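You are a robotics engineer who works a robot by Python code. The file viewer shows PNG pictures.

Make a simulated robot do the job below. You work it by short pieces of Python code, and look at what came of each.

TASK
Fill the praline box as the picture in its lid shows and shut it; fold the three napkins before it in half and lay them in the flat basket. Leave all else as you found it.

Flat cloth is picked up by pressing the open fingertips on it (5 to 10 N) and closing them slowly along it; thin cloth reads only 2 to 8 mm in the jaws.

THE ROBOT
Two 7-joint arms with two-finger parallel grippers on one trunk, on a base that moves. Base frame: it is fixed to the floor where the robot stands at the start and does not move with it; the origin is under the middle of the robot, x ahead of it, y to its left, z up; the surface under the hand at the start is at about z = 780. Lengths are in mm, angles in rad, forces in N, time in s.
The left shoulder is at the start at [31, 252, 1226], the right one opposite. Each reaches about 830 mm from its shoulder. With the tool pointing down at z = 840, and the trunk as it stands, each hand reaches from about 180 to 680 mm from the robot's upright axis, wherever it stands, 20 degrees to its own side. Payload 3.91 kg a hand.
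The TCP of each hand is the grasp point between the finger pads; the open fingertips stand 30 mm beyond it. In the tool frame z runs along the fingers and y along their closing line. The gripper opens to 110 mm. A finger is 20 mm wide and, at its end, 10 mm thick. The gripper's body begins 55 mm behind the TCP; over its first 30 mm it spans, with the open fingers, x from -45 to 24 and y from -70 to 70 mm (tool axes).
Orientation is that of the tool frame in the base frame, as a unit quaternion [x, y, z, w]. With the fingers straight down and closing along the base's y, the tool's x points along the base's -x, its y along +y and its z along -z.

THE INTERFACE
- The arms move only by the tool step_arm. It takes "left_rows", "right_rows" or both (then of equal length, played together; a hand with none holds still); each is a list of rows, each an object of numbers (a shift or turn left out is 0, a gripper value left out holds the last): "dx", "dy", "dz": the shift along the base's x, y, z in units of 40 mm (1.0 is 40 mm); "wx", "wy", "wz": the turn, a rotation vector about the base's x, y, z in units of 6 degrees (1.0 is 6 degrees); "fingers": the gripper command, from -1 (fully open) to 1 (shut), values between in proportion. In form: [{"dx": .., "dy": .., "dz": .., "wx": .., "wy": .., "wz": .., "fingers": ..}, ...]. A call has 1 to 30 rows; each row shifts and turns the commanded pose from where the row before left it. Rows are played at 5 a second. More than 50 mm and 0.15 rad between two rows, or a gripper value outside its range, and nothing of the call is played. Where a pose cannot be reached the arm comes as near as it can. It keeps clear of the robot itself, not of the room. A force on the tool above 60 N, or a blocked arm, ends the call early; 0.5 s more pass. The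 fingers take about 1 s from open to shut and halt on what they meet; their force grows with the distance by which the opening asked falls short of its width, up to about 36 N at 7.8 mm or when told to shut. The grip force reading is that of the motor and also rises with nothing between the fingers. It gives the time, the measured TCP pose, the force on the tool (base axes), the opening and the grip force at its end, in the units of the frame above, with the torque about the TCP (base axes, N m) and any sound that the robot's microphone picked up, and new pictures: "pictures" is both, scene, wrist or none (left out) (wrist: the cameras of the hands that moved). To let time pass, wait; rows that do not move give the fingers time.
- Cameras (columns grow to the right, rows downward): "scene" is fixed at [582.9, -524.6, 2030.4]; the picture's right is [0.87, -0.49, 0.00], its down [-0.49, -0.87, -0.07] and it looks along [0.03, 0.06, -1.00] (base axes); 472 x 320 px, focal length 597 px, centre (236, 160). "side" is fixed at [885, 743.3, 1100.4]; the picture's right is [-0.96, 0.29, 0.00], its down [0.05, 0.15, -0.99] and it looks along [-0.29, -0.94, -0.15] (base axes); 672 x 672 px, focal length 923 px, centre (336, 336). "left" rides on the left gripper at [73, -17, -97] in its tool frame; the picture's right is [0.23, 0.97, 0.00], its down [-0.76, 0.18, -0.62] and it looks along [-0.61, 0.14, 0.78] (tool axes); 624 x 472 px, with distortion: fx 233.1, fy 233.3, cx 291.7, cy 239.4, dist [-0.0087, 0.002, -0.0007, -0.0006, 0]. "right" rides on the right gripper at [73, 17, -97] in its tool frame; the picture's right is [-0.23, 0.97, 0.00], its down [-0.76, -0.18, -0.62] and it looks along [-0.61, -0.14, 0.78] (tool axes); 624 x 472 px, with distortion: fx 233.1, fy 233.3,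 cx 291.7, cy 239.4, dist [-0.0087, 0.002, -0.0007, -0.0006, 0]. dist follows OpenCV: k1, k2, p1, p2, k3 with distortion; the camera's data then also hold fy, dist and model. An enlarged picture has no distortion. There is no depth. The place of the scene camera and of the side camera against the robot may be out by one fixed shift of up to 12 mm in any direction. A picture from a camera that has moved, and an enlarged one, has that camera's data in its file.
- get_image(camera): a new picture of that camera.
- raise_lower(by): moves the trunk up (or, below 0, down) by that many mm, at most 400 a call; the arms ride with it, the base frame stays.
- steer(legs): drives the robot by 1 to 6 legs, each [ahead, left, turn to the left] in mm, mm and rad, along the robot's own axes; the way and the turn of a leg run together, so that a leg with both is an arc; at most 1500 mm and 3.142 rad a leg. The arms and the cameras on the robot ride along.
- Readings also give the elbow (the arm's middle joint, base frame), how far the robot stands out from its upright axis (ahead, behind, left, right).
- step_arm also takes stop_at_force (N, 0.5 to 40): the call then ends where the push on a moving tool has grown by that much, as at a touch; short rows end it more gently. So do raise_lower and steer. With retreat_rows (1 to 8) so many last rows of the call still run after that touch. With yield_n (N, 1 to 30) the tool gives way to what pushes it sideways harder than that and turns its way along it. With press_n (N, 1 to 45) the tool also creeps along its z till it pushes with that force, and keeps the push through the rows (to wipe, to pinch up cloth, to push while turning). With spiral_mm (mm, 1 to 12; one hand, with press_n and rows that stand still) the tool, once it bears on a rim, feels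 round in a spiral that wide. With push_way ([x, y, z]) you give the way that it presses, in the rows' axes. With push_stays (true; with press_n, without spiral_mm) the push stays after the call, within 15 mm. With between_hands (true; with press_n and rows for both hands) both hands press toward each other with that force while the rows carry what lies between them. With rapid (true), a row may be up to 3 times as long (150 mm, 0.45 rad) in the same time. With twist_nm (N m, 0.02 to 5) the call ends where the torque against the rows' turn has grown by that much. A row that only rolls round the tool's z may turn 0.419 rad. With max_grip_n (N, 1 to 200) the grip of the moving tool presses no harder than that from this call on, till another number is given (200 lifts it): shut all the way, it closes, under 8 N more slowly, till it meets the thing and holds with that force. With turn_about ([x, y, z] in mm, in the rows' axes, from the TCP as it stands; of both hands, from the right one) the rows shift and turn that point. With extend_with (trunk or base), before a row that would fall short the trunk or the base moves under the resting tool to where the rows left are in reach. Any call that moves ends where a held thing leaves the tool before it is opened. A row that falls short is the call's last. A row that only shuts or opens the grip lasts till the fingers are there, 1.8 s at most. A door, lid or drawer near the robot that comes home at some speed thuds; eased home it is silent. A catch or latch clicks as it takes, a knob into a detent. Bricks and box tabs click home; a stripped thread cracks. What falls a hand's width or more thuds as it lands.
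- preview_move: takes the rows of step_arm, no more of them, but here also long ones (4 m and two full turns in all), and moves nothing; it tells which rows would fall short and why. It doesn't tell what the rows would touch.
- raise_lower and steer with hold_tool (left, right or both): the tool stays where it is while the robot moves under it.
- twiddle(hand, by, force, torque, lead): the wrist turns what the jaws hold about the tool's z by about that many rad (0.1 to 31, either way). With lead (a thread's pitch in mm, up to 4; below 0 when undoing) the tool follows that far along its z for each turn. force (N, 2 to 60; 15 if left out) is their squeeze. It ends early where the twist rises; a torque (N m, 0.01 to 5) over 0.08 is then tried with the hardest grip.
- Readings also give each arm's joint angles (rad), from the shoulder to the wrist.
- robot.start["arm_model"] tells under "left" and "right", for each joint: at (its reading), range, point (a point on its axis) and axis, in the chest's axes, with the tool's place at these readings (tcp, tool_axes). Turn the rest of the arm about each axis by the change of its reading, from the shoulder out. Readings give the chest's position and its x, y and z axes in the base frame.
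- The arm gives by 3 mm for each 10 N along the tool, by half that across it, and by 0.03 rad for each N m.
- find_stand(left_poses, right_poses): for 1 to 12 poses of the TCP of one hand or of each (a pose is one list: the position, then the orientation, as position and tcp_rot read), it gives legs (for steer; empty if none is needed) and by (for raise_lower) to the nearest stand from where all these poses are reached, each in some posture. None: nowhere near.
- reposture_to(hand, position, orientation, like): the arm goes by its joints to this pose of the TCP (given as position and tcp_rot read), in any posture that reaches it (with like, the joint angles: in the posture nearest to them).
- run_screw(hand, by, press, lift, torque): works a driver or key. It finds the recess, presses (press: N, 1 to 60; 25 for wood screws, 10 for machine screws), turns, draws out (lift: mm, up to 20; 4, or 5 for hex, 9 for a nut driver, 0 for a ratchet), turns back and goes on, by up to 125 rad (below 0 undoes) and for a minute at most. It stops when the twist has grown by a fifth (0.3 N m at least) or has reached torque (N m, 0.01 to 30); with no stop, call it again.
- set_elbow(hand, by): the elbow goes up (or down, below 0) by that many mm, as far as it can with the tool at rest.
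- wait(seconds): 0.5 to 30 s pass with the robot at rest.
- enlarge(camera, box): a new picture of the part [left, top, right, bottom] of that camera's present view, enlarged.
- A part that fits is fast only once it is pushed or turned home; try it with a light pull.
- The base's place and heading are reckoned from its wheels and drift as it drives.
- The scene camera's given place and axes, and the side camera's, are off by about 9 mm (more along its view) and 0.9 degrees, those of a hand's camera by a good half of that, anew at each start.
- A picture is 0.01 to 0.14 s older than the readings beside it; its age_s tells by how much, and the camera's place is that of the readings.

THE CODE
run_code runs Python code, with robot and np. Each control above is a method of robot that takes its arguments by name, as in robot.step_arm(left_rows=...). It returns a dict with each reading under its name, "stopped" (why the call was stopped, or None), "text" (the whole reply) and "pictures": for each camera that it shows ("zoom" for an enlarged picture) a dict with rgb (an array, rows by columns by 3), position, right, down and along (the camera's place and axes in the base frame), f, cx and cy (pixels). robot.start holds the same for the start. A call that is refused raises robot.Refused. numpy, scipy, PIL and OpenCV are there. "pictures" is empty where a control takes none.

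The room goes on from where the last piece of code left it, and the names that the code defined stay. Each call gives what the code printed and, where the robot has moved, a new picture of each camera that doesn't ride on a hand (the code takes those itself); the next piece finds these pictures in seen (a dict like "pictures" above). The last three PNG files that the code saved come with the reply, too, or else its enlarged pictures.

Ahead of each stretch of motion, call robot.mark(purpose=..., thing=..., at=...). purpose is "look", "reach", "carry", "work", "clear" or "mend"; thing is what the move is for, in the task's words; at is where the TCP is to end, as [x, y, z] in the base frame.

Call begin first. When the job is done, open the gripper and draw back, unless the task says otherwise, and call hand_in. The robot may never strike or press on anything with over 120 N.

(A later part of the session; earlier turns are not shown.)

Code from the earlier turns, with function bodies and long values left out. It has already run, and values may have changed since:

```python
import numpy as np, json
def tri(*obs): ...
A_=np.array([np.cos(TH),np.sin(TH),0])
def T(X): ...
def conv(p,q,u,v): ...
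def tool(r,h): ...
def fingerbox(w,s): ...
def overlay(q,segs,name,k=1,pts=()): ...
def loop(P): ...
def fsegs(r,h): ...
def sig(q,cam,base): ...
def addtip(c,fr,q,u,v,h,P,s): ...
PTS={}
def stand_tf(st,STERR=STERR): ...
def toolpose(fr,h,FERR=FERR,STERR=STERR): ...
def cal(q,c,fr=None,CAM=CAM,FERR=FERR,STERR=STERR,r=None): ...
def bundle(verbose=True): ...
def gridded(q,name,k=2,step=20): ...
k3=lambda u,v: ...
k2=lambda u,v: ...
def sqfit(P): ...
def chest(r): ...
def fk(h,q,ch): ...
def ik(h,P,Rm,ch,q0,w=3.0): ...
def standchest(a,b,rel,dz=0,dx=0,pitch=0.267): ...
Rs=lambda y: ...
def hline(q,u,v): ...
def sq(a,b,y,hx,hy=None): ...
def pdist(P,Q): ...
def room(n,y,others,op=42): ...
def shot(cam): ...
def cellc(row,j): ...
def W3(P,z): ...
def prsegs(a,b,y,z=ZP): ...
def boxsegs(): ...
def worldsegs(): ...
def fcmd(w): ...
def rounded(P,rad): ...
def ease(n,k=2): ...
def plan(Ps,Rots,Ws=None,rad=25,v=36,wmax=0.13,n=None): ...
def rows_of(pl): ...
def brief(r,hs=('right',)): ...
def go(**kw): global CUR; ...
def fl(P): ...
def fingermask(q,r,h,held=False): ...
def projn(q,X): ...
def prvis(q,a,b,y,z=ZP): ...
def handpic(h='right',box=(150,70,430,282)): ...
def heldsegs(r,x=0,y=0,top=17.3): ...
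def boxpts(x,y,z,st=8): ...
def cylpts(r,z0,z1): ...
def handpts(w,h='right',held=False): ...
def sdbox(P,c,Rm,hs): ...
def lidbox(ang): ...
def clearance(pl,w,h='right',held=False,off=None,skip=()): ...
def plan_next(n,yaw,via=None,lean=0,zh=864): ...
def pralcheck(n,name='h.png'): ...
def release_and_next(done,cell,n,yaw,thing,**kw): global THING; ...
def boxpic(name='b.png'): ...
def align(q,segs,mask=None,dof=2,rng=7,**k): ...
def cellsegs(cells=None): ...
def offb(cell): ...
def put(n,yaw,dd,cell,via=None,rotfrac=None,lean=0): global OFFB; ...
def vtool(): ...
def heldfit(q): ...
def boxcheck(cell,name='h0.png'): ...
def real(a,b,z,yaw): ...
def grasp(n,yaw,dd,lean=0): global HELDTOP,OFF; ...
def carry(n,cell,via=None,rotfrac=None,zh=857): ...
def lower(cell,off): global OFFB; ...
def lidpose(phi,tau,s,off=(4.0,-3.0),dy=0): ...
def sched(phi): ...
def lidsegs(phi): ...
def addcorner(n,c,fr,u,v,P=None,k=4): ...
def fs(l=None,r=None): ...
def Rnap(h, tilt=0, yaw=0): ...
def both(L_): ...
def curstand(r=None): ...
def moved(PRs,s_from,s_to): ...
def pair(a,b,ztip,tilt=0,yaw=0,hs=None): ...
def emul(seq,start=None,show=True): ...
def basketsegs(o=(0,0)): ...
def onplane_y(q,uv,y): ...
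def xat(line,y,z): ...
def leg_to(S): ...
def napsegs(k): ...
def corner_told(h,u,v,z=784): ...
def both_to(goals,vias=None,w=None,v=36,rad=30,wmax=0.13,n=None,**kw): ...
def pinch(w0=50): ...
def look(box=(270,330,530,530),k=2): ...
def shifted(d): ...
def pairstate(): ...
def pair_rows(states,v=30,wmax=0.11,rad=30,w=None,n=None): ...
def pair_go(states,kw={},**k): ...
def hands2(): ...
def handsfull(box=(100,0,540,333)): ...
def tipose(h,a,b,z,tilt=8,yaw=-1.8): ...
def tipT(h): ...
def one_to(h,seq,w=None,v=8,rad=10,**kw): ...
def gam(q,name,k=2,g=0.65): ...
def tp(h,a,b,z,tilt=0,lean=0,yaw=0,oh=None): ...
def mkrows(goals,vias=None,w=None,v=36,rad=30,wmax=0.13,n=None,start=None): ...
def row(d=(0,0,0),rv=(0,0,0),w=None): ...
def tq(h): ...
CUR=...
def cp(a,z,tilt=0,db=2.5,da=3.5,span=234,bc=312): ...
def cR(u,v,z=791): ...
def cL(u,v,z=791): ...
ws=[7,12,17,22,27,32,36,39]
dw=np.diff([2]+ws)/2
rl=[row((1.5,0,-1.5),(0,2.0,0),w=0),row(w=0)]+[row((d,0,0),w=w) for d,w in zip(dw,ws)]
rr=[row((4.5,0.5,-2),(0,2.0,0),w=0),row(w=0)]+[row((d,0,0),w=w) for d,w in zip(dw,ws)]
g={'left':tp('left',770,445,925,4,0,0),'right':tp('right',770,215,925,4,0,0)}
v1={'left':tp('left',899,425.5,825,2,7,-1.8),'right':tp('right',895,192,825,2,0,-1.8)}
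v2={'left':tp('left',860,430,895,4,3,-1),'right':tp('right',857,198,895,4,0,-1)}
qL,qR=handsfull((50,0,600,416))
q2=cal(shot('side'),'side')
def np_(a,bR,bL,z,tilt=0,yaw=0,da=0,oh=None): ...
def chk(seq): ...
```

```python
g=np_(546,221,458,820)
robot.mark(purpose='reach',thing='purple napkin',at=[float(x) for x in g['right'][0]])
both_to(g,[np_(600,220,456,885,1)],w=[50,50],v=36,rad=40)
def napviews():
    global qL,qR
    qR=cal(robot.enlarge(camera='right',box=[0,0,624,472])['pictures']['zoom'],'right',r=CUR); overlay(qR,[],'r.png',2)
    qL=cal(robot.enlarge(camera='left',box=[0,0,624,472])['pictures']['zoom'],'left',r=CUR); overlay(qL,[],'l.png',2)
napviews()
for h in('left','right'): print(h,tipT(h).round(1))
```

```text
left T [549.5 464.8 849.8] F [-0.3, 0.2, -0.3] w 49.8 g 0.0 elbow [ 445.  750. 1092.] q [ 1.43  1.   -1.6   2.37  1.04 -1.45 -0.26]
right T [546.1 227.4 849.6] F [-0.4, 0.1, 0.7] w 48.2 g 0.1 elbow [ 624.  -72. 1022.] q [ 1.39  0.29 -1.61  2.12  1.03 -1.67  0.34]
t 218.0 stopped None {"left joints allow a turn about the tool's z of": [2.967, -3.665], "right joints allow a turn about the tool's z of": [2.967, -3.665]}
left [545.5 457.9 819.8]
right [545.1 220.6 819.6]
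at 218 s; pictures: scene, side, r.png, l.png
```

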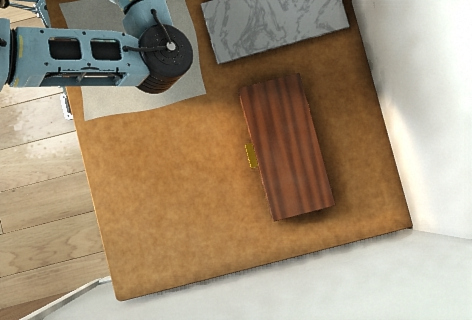

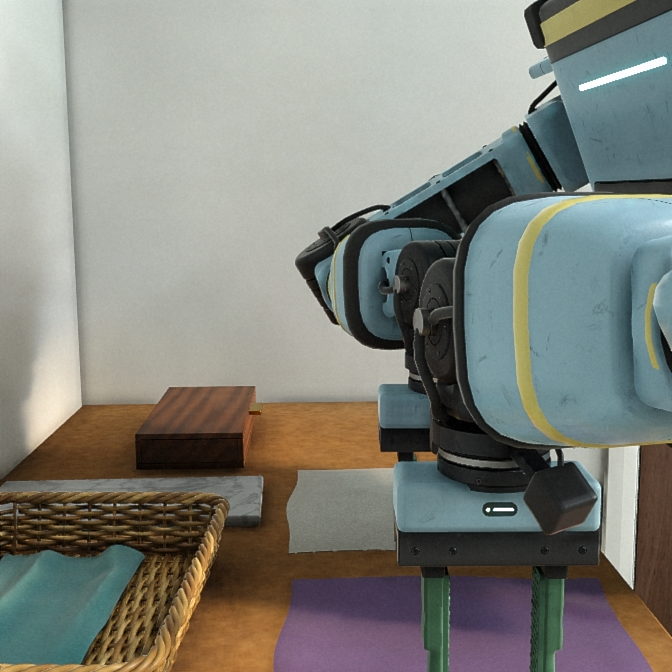

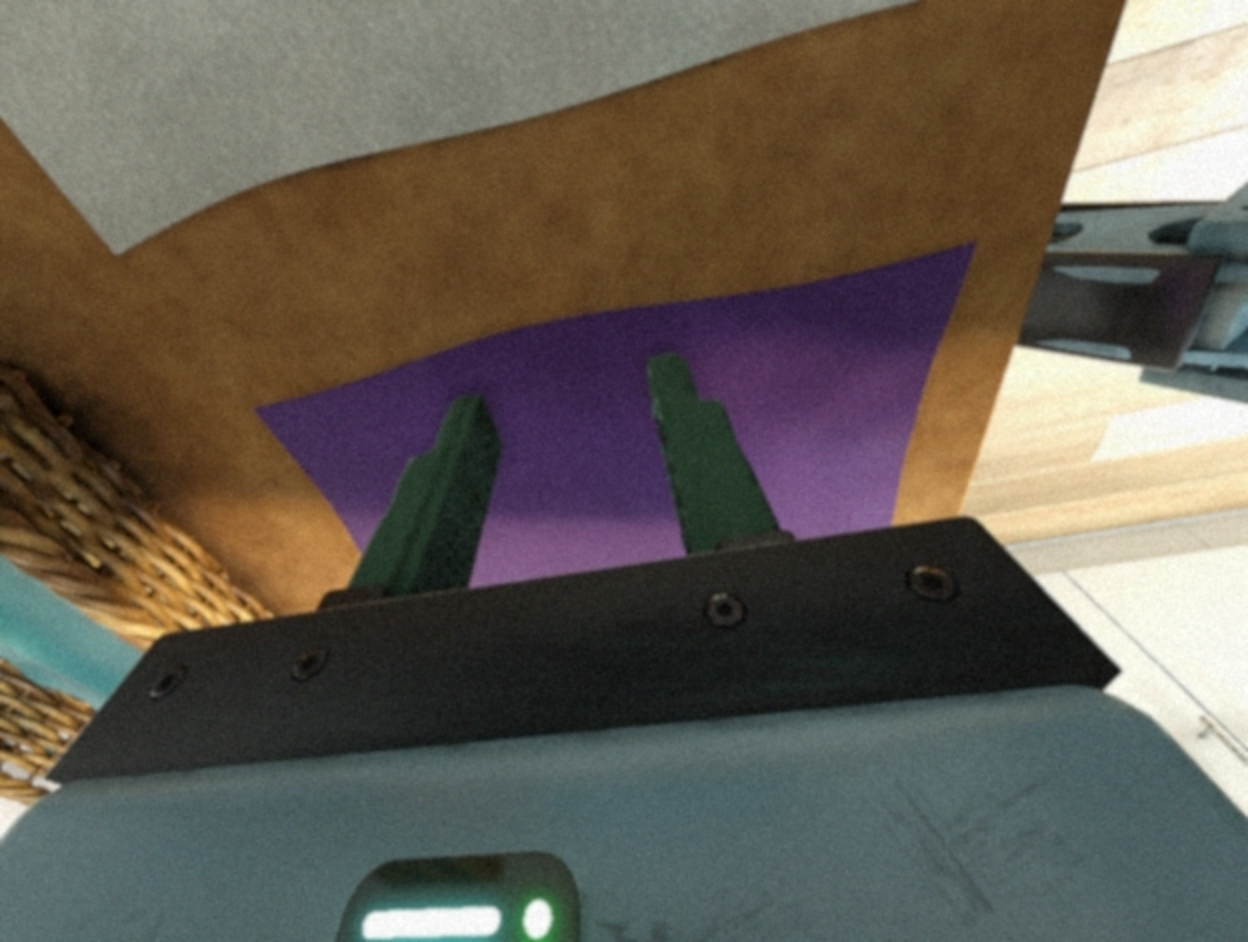

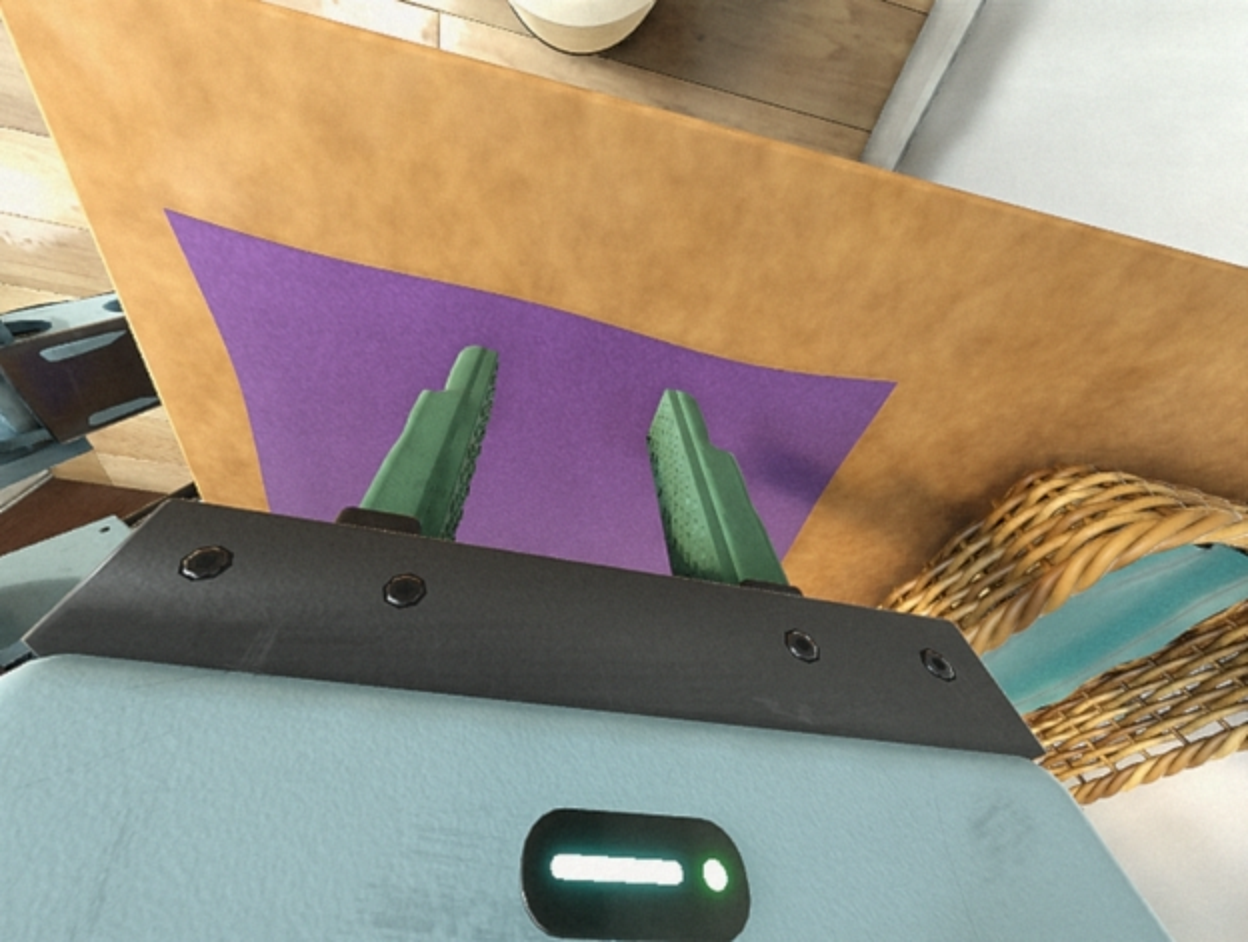

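```python
Z0=784.5
print('R',[cR(u,v,Z0) for u,v in[(256,408),(975,243),(480,339),(540,323),(620,309),(700,298)]])
print('L',[cL(u,v,Z0) for u,v in[(897,382),(163,208),(700,353),(620,327),(540,304),(460,285)]])
print('white edge',[cR(u,v,Z0) for u,v in[(120,255),(280,180),(420,146),(540,117),(700,66),(900,5)]])
print(CUR['left_joint angles'],CUR['right_joint angles'])
```

```text
R [array([671.6, 213.2, 784.5]), array([415.9, 213.2, 784.5]), array([576.1, 207. , 784.5]), array([553.9, 206.3, 784.5]), array([526.2, 208. , 784.5]), array([499.7, 210.5, 784.5])]
L [array([669.4, 475.2, 784.5]), array([414. , 474.5, 784.5]), array([590.8, 468.7, 784.5]), array([559.3, 471.2, 784.5]), array([530.3, 472.6, 784.5]), array([503.1, 472.6, 784.5])]
white edge [array([676.7, 155.1, 784.5]), array([614.8, 149.2, 784.5]), array([572. , 151.1, 784.5]), array([537.8, 152.7, 784.5]), array([495.4, 152.3, 784.5]), array([448.2, 152.3, 784.5])]
[1.426, 1.004, -1.604, 2.368, 1.044, -1.454, -0.26] [1.391, 0.288, -1.609, 2.124, 1.026, -1.674, 0.342]
at 218 s; pictures: none, as the robot has not moved
```

```python
g=np_(542.8,221,458,789,da=-1)
robot.mark(purpose='reach',thing='purple napkin',at=[float(x) for x in g['right'][0]-[0,0,5]])
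both_to(g,w=[45],v=14)
def pinch2(w0=45,press=7):
    rows=[dict(fingers=fcmd(w0))]*3+[dict(fingers=fcmd(w)) for w in np.arange(w0-4,4,-4.)]+[dict(fingers=1.0)]*2
    go(left_rows=rows,right_rows=rows,press_n=press)
pinch2()
print([tq(h) for h in('left','right')])
for h in('left','right'): print(h,tipT(h).round(1))
napviews()
```

```text
left T [546.8 465.1 818.7] F [-0.1, 0.3, -0.1] w 45.9 g 0.0 elbow [ 441.  748. 1078.] q [ 1.36  0.99 -1.64  2.31  0.97 -1.4  -0.28]
right T [545.5 228.3 818.5] F [-0.2, 0.0, 0.9] w 45.2 g 0.0 elbow [ 617.  -72. 1010.] q [ 1.35  0.29 -1.66  2.07  0.97 -1.62  0.3 ]
t 219.0 stopped None {"left joints allow a turn about the tool's z of": [2.967, -3.84], "right joints allow a turn about the tool's z of": [2.967, -3.665]}
left T [546.6 464.5 812.7] F [-0.2, 0.3, 4.5] w 2.0 g 36.2 elbow [ 441.  746. 1075.] q [ 1.35  0.99 -1.64  2.3   0.95 -1.39 -0.28]
right T [544.8 228.7 814.5] F [0.0, 0.5, 8.4] w 2.0 g 36.4 elbow [ 615.  -71. 1007.] q [ 1.34  0.28 -1.66  2.06  0.96 -1.62  0.3 ]
t 224.7 stopped None {'left_mean force': [1.19, -0.18, 6.26], 'right_mean force': [-0.57, 0.02, 6.04], "left joints allow a turn about the tool's z of": [2.967, -3.84], "right joints allow a turn about the tool's z of": [3.142, -3.665]}
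[(array([ 0.  , -0.01,  0.04]), array([-0.3,  0.2,  4.5])), (array([ 0.08, -0.05,  0.01]), array([-0.1,  0.5,  8.4]))]
left [542.6 457.5 782.7]
right [543.7 221.6 784.5]
at 225 s; pictures: scene, side, r.png, l.png
```

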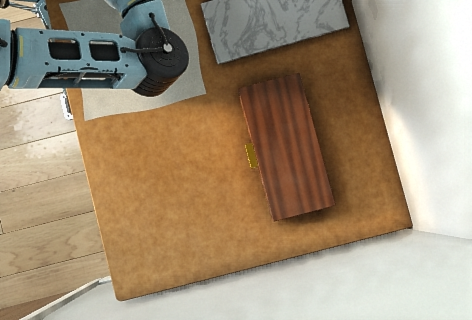

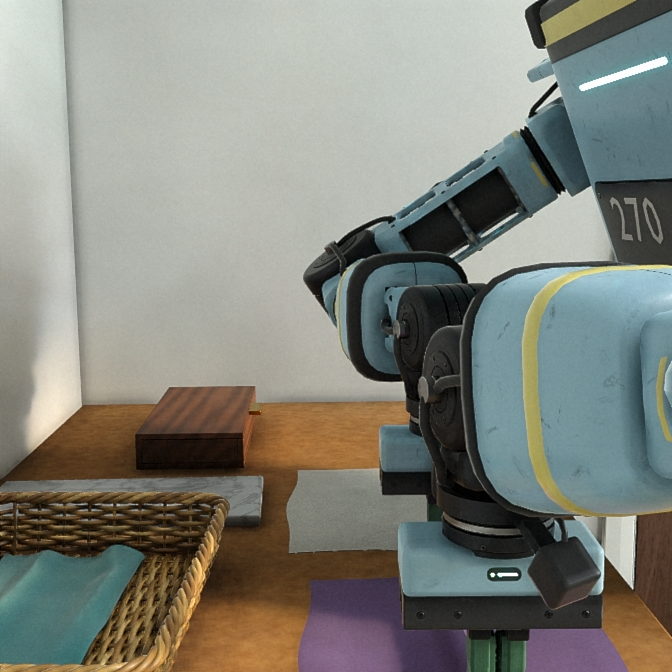

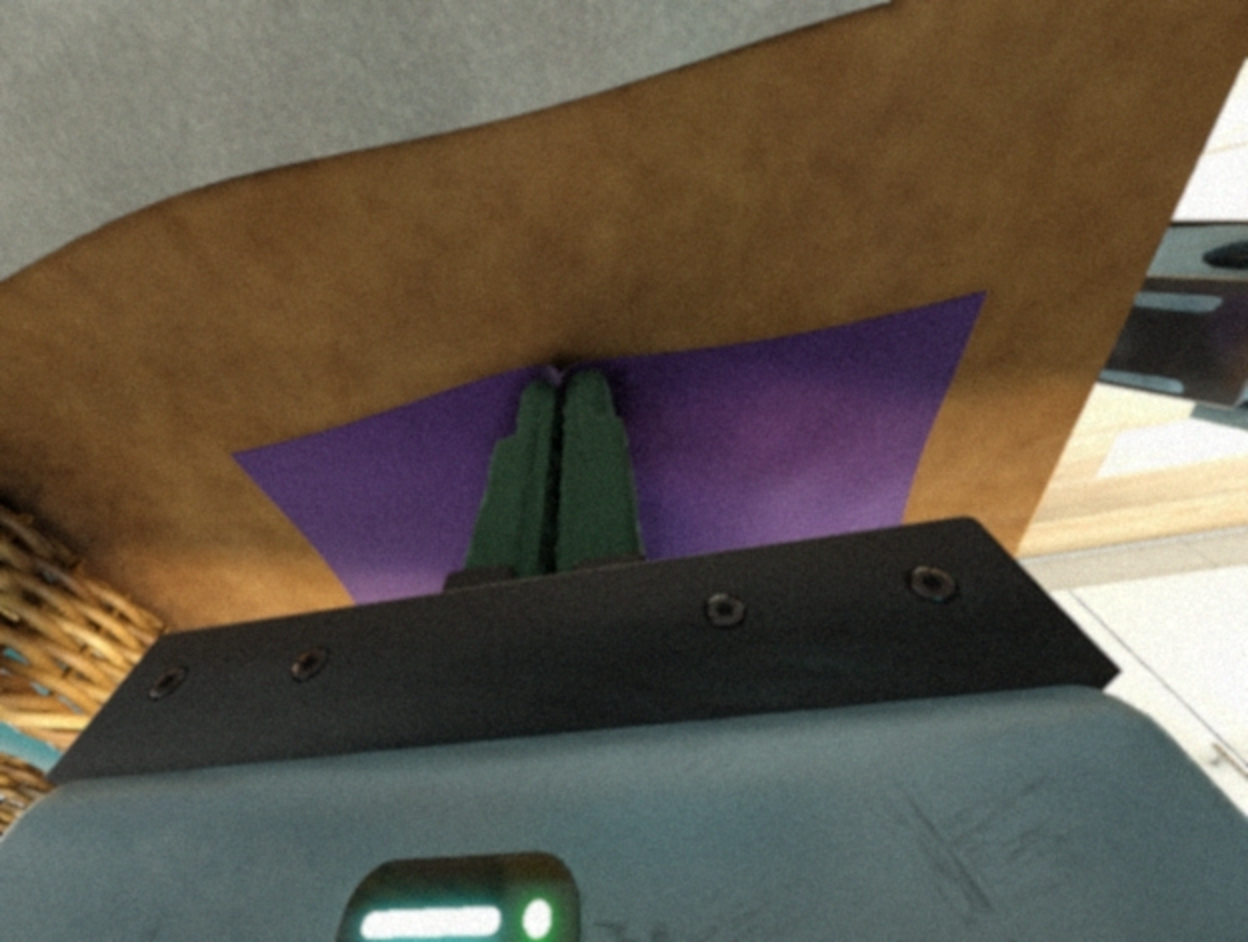

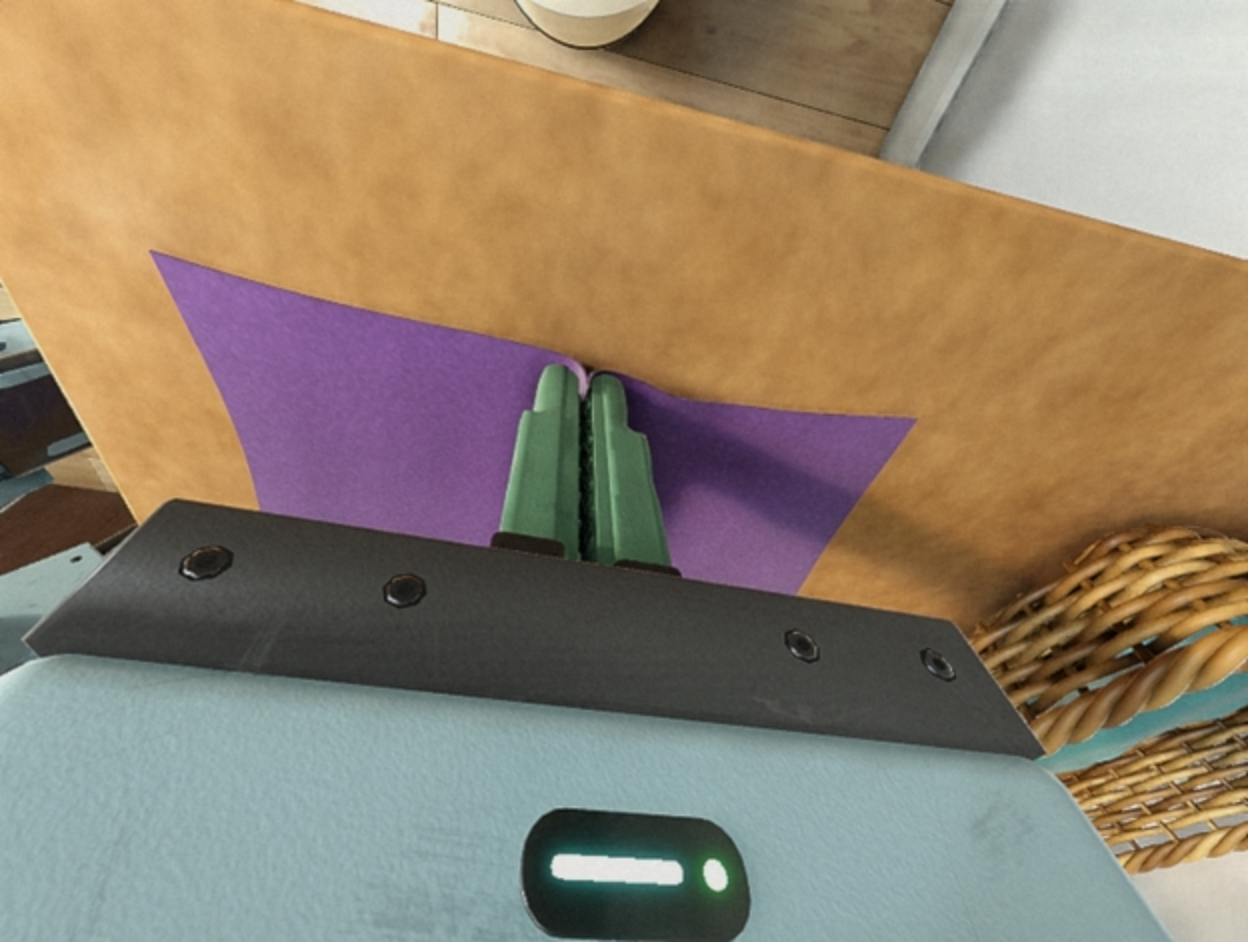

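```python
print('R',[cR(u,v,783) for u,v in[(232,453),(987,291)]],'L',[cL(u,v,782) for u,v in[(917,419),(149,250)]])
SP=236.5
def fp(a,bc,z,tilt=0,yaw=0,span=None):
    span=span or SP; da=-np.sin(np.radians(yaw))*span/2
    return np_(a,bc-span/2,bc+span/2,z,tilt,yaw,da)
g=fp(690,326,975,22,-0.8)
robot.mark(purpose='work',thing='purple napkin',at=[float(x) for x in g['right'][0]])
both_to(g,[fp(545,339.5,900,0,0.2),fp(600,335,960,8,0)],v=22,rad=40)
print([tq(h) for h in('left','right')])
qL,qR=handsfull((120,20,520,320))
q2=cal(robot.enlarge(camera='side',box=[100,280,492,672])['pictures']['zoom'],'side'); gam(q2,'s.png',2,0.8)
```

```text
R [array([657.5, 215.1, 783. ]), array([431.4, 213.4, 783. ])] L [array([650.8, 475.8, 782. ]), array([429.6, 474. , 782. ])]
left T [ 684.2  451.3 1000.4] F [0.1, -0.9, -0.4] w 2.0 g 35.5 elbow [ 492.  735. 1147.] q [ 1.71  0.91 -1.37  2.29  1.12 -1.55 -0.34]
right T [ 679.   214.3 1000.2] F [-0.6, 0.7, 0.7] w 2.0 g 36.1 elbow [ 668.  -87. 1172.] q [ 1.87  0.35 -1.56  2.12  1.14 -1.7   0.29]
t 228.3 stopped None {"left joints allow a turn about the tool's z of": [2.793, -3.665], "right joints allow a turn about the tool's z of": [2.793, -3.316]}
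[(array([0.04, 0.05, 0.04]), array([ 0.3, -0.8, -0.4])), (array([-0.  , -0.03, -0.01]), array([-0.8,  0.5,  0.7]))]
at 229 s; pictures: scene, side, r.png, l.png, s.png
```

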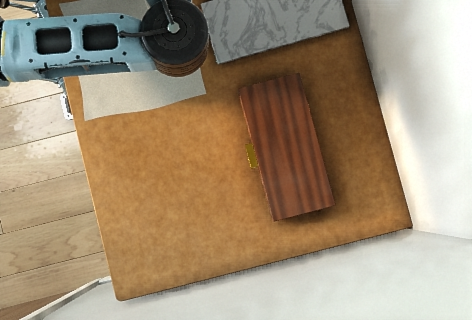

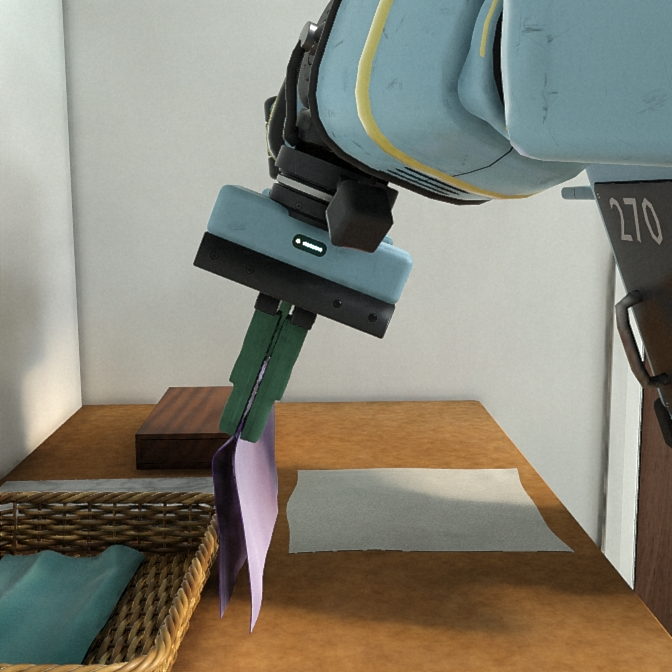

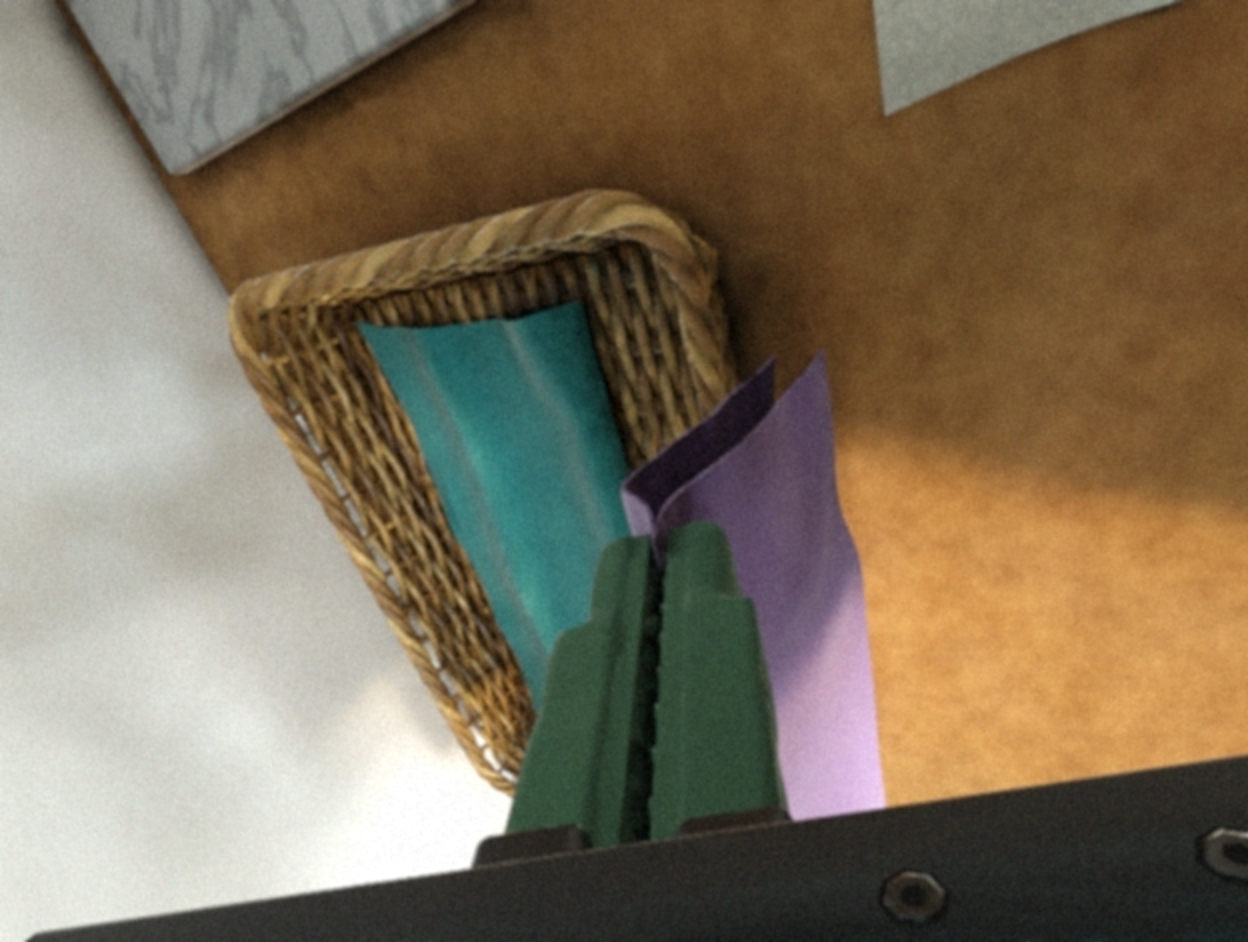

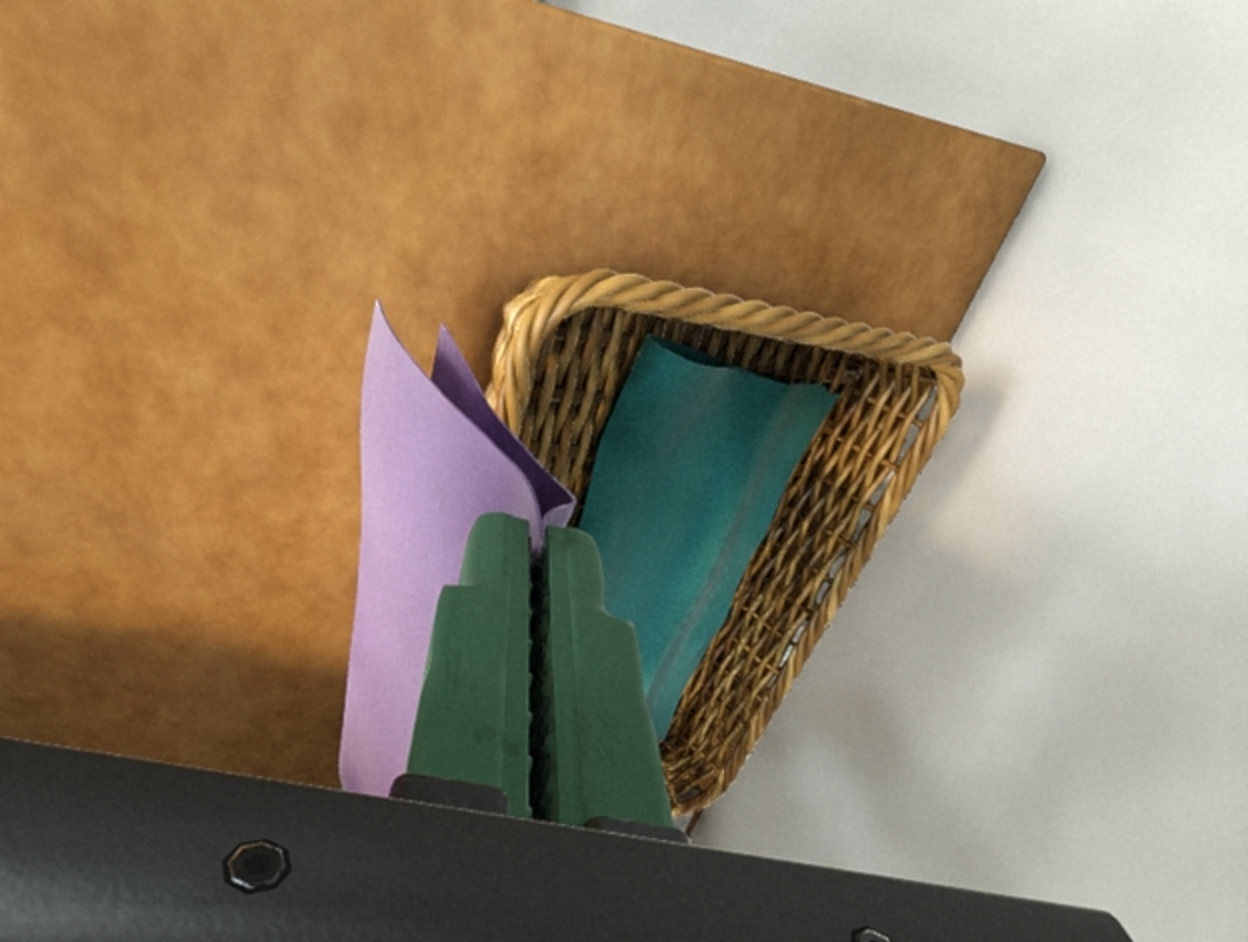

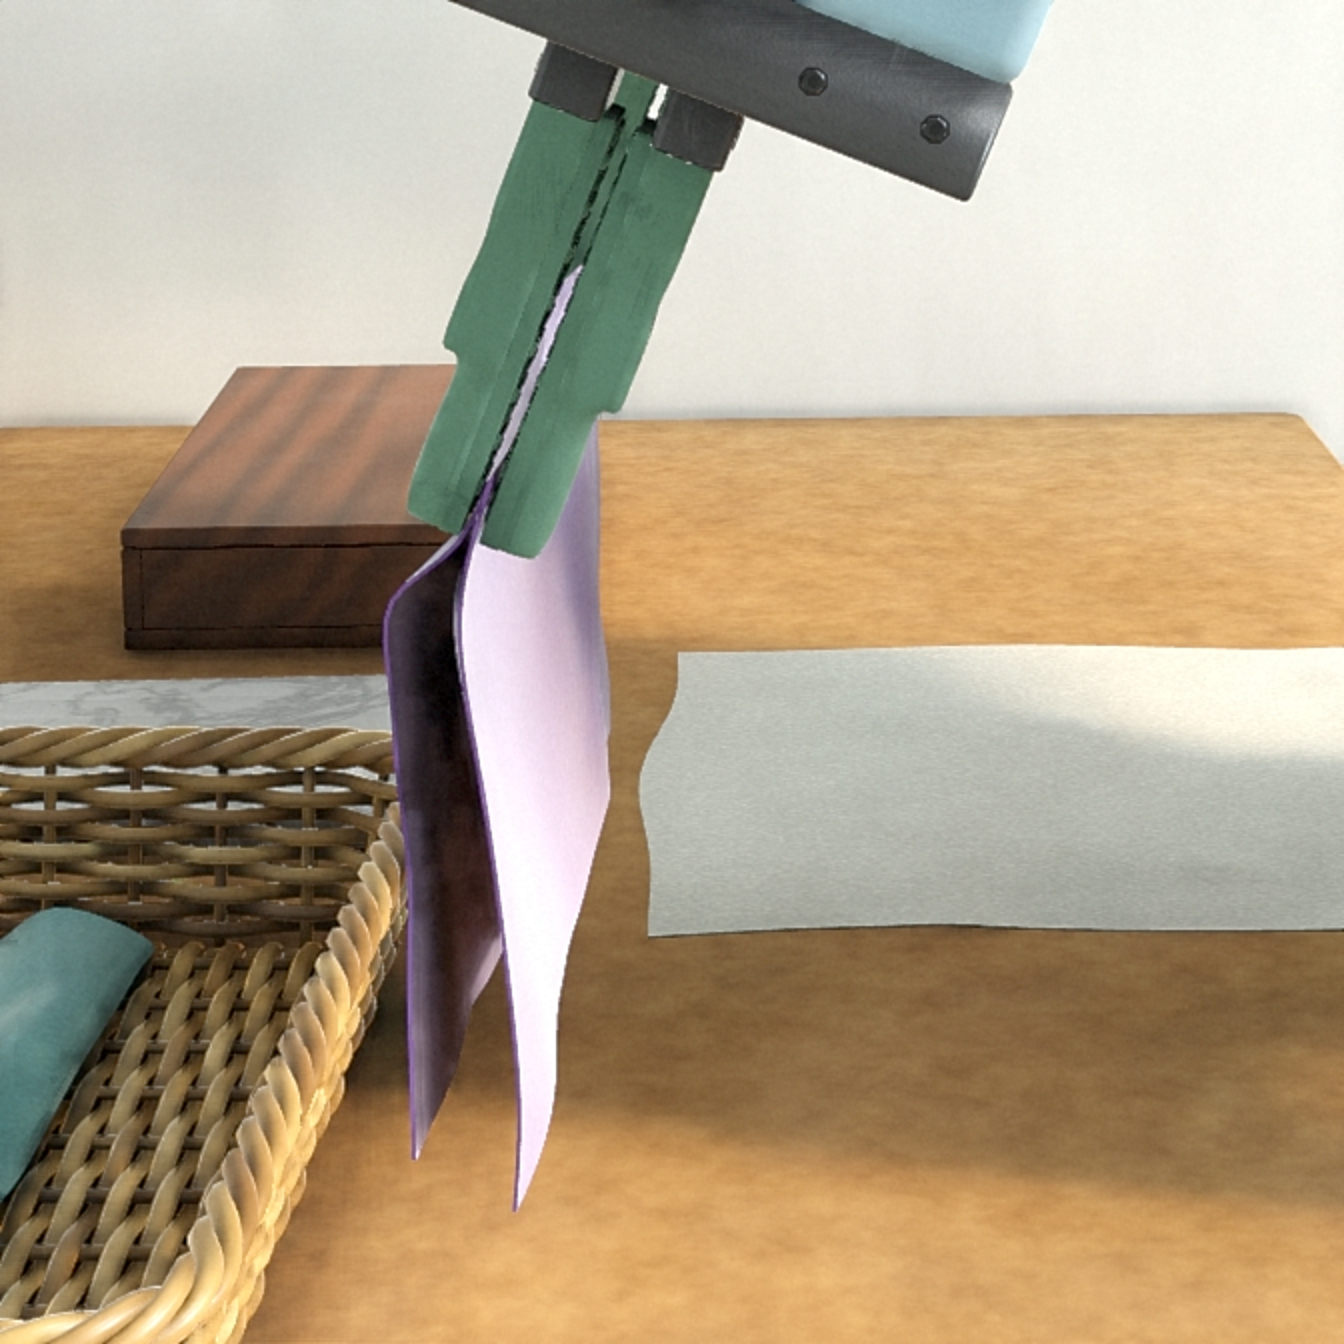

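```python
for nm,ob in [('Lnear',((q2,*k2(516,1212)),(qL,*k2(378,298)))),('Lfar',((q2,*k2(415,1160)),(qL,*k2(442,323)))),('Rnear',((q2,*k2(610,797)),(qR,*k2(822,350))))]:
    X,e=tri(*ob); print(nm,T(X).round(1),np.round(e,1))
for h in('left','right'): print(h,tipT(h).round(1))
def bcen(a): return 309.5+(861-a)*np.tan(np.radians(1.8))
g=fp(936,bcen(936),918,35,-1.8)
robot.mark(purpose='carry',thing='purple napkin',at=[float(x) for x in fp(812,bcen(812),814,24,-1.8)['right'][0]])
both_to(g,[fp(800,314,972,28,-1.5),fp(900,bcen(900),955,33,-1.8)],v=24,rad=40)
print([tq(h) for h in('left','right')])
qL,qR=handsfull((70,20,520,360))
q2=cal(robot.enlarge(camera='side',box=[0,370,300,672])['pictures']['zoom'],'side'); gam(q2,'s.png',1,0.7)
```

```text
Lnear [689.5 470.2 862.2] [0.6 0.6]
Lfar [706.1 468.1 870.5] [0.4 0.4]
Rnear [690.9 213.2 843.6] [3. 3.]
left [691.5 444.1 972.6]
right [689.3 207.1 972.4]
left T [926.3 432.8 942.6] F [0.1, -2.0, 0.1] w 2.0 g 36.3 elbow [ 577.  628. 1112.] q [ 1.66  0.49 -1.41  1.37  0.89 -1.12 -0.73]
right T [916.  196.3 942.3] F [-0.1, 0.8, 0.9] w 2.0 g 35.6 elbow [ 667.  -71. 1147.] q [ 1.81  0.3  -1.66  1.39  0.88 -1.25 -0.21]
t 232.0 stopped None {"left joints allow a turn about the tool's z of": [2.443, -4.712], "right joints allow a turn about the tool's z of": [4.189, -2.967]}
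[(array([0.06, 0.09, 0.05]), array([ 0.7, -1.9,  0.1])), (array([0.06, 0.07, 0.03]), array([-0.3,  0.7,  0.9]))]
at 233 s; pictures: scene, side, r.png, l.png, s.png
```

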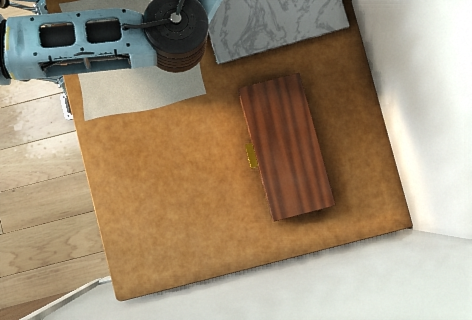

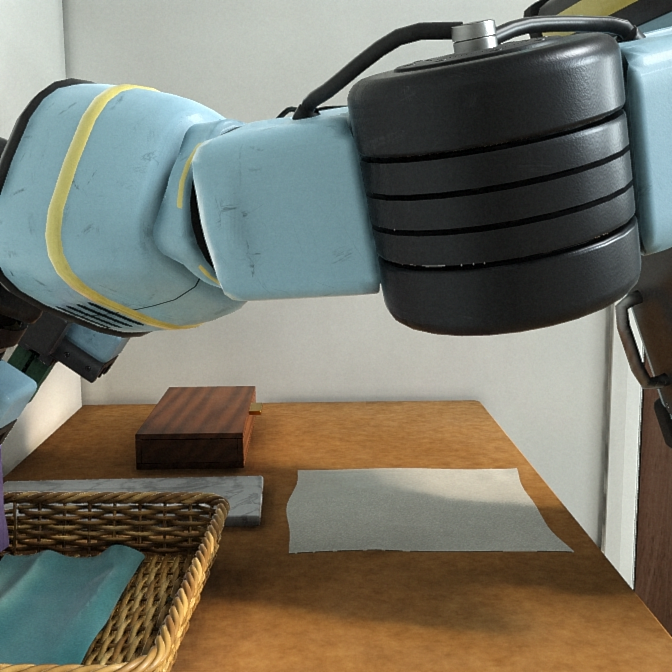

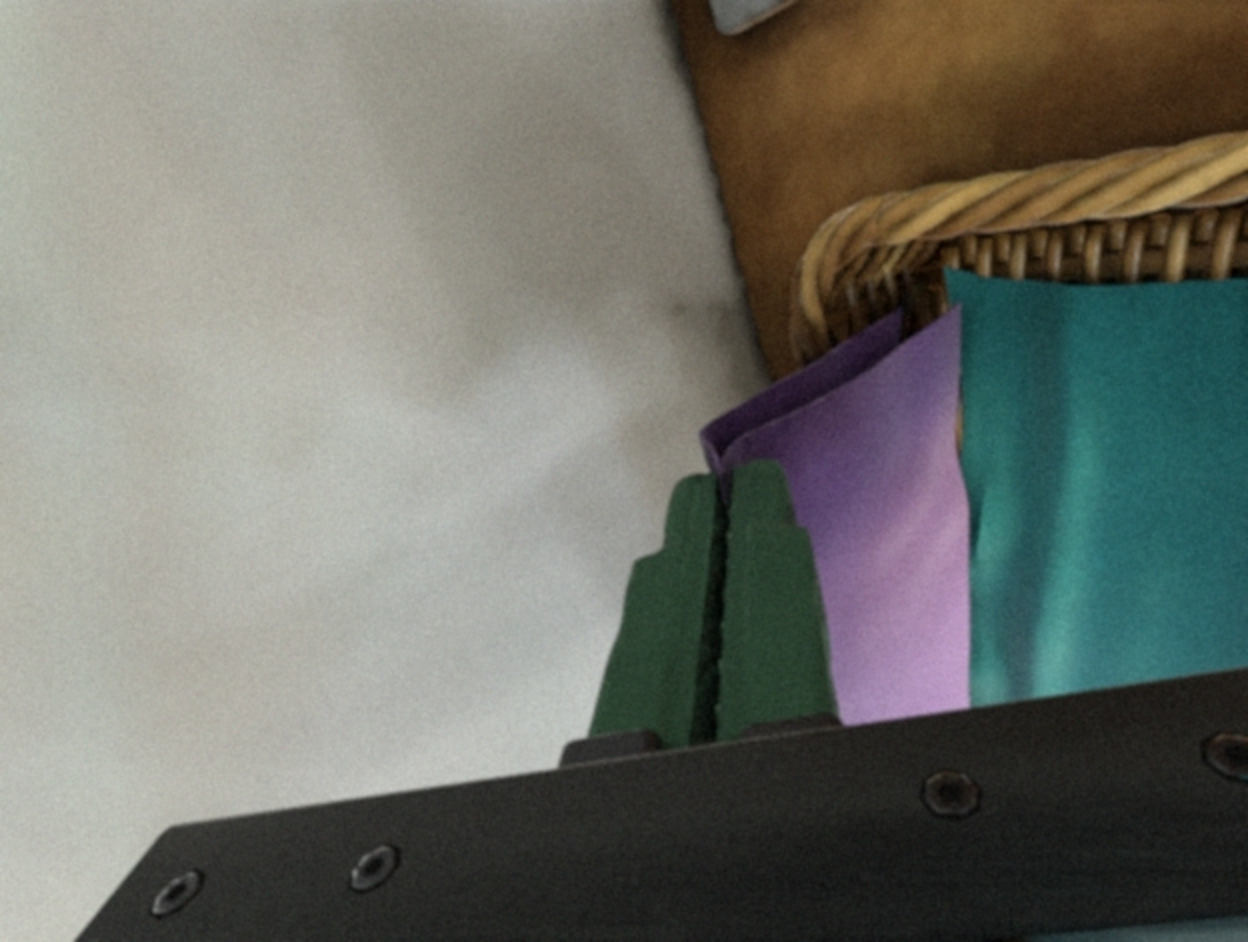

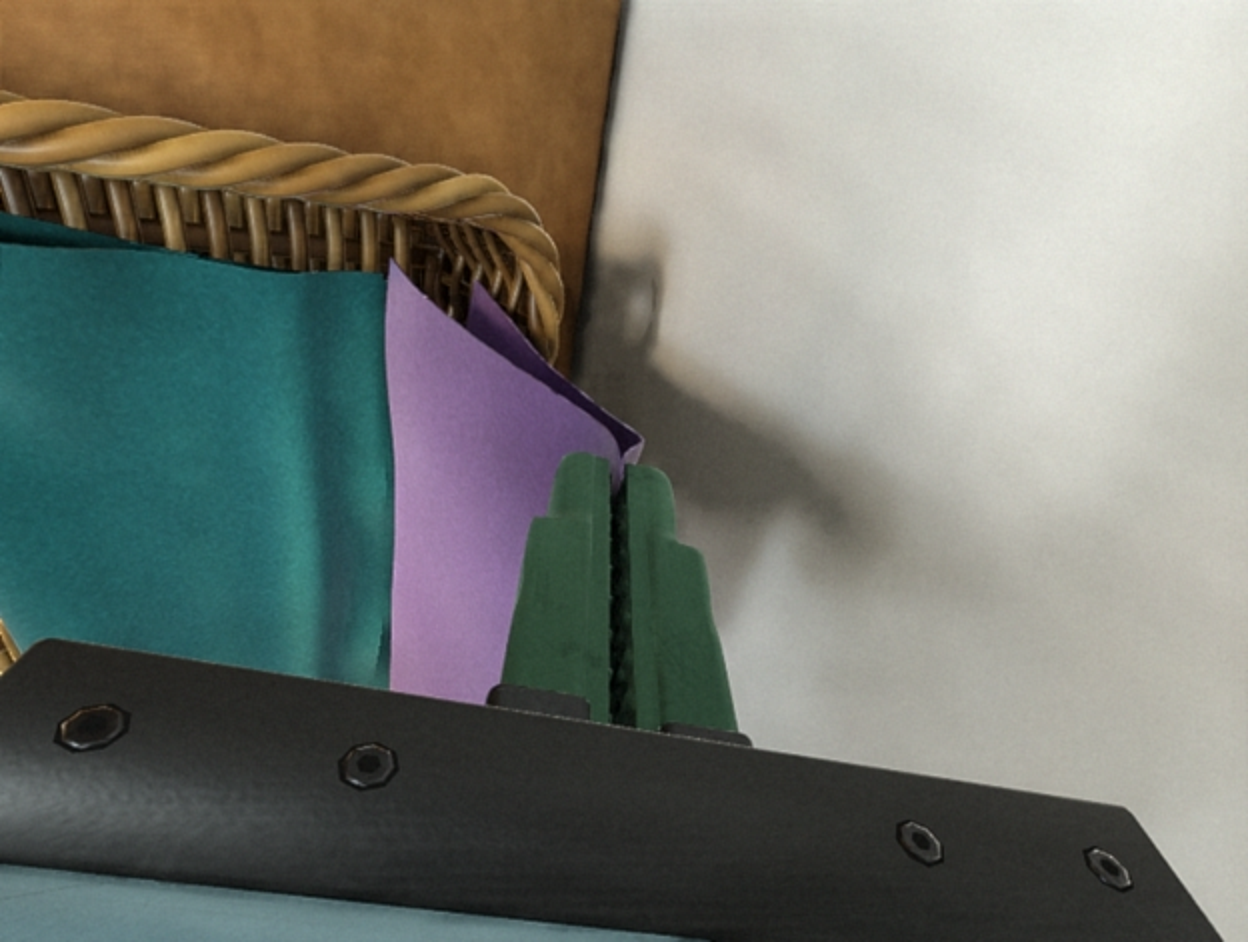

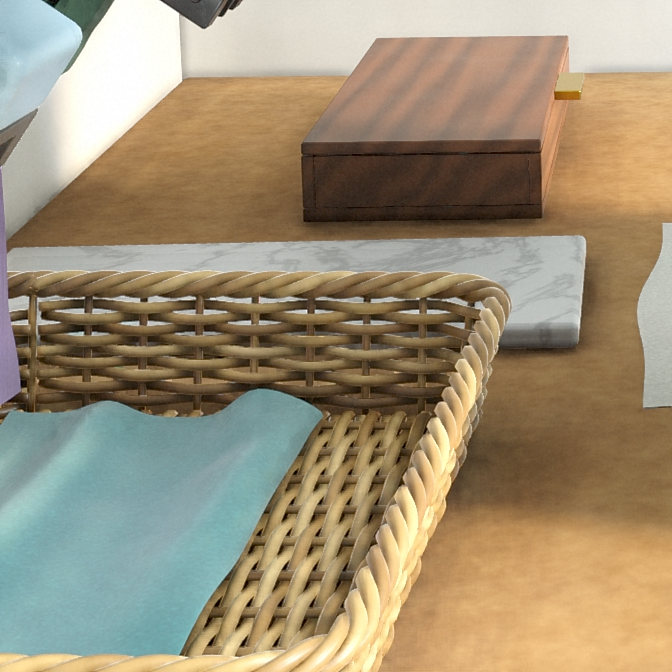

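```python
print(cR(962,302,806),cR(902,308,815),cL(390,257,807),cL(475,279,816))
def F(a,z,t): return fp(a,bcen(a),z,t,-1.8)
both_to(F(858,861,32),[F(929,903,35),F(898,888,35)],v=10,rad=12)
print([tq(h) for h in('left','right')])
qL,qR=handsfull((70,20,520,360))
q2=cal(robot.enlarge(camera='side',box=[0,370,300,672])['pictures']['zoom'],'side'); gam(q2,'s.png',1,0.7)
```

```text
[924.5 184.  806. ] [939.7 181.6 815. ] [932.6 443.9 807. ] [955.7 441.6 816. ]
left T [849.7 436.  886.9] F [0.1, -2.1, -0.1] w 2.0 g 36.0 elbow [ 542.  666. 1088.] q [ 1.55  0.63 -1.47  1.65  0.78 -1.14 -0.55]
right T [838.7 199.5 886.2] F [-0.1, 1.0, 0.8] w 2.0 g 35.9 elbow [ 660.  -87. 1118.] q [ 1.72  0.35 -1.73  1.62  0.78 -1.32  0.  ]
t 235.4 stopped None {"left joints allow a turn about the tool's z of": [2.967, -4.712], "right joints allow a turn about the tool's z of": [4.014, -3.491]}
[(array([0.07, 0.07, 0.06]), array([ 0.7, -2. , -0.1])), (array([0.04, 0.03, 0.01]), array([-0.4,  0.9,  0.8]))]
at 236 s; pictures: scene, side, r.png, l.png, s.png
```

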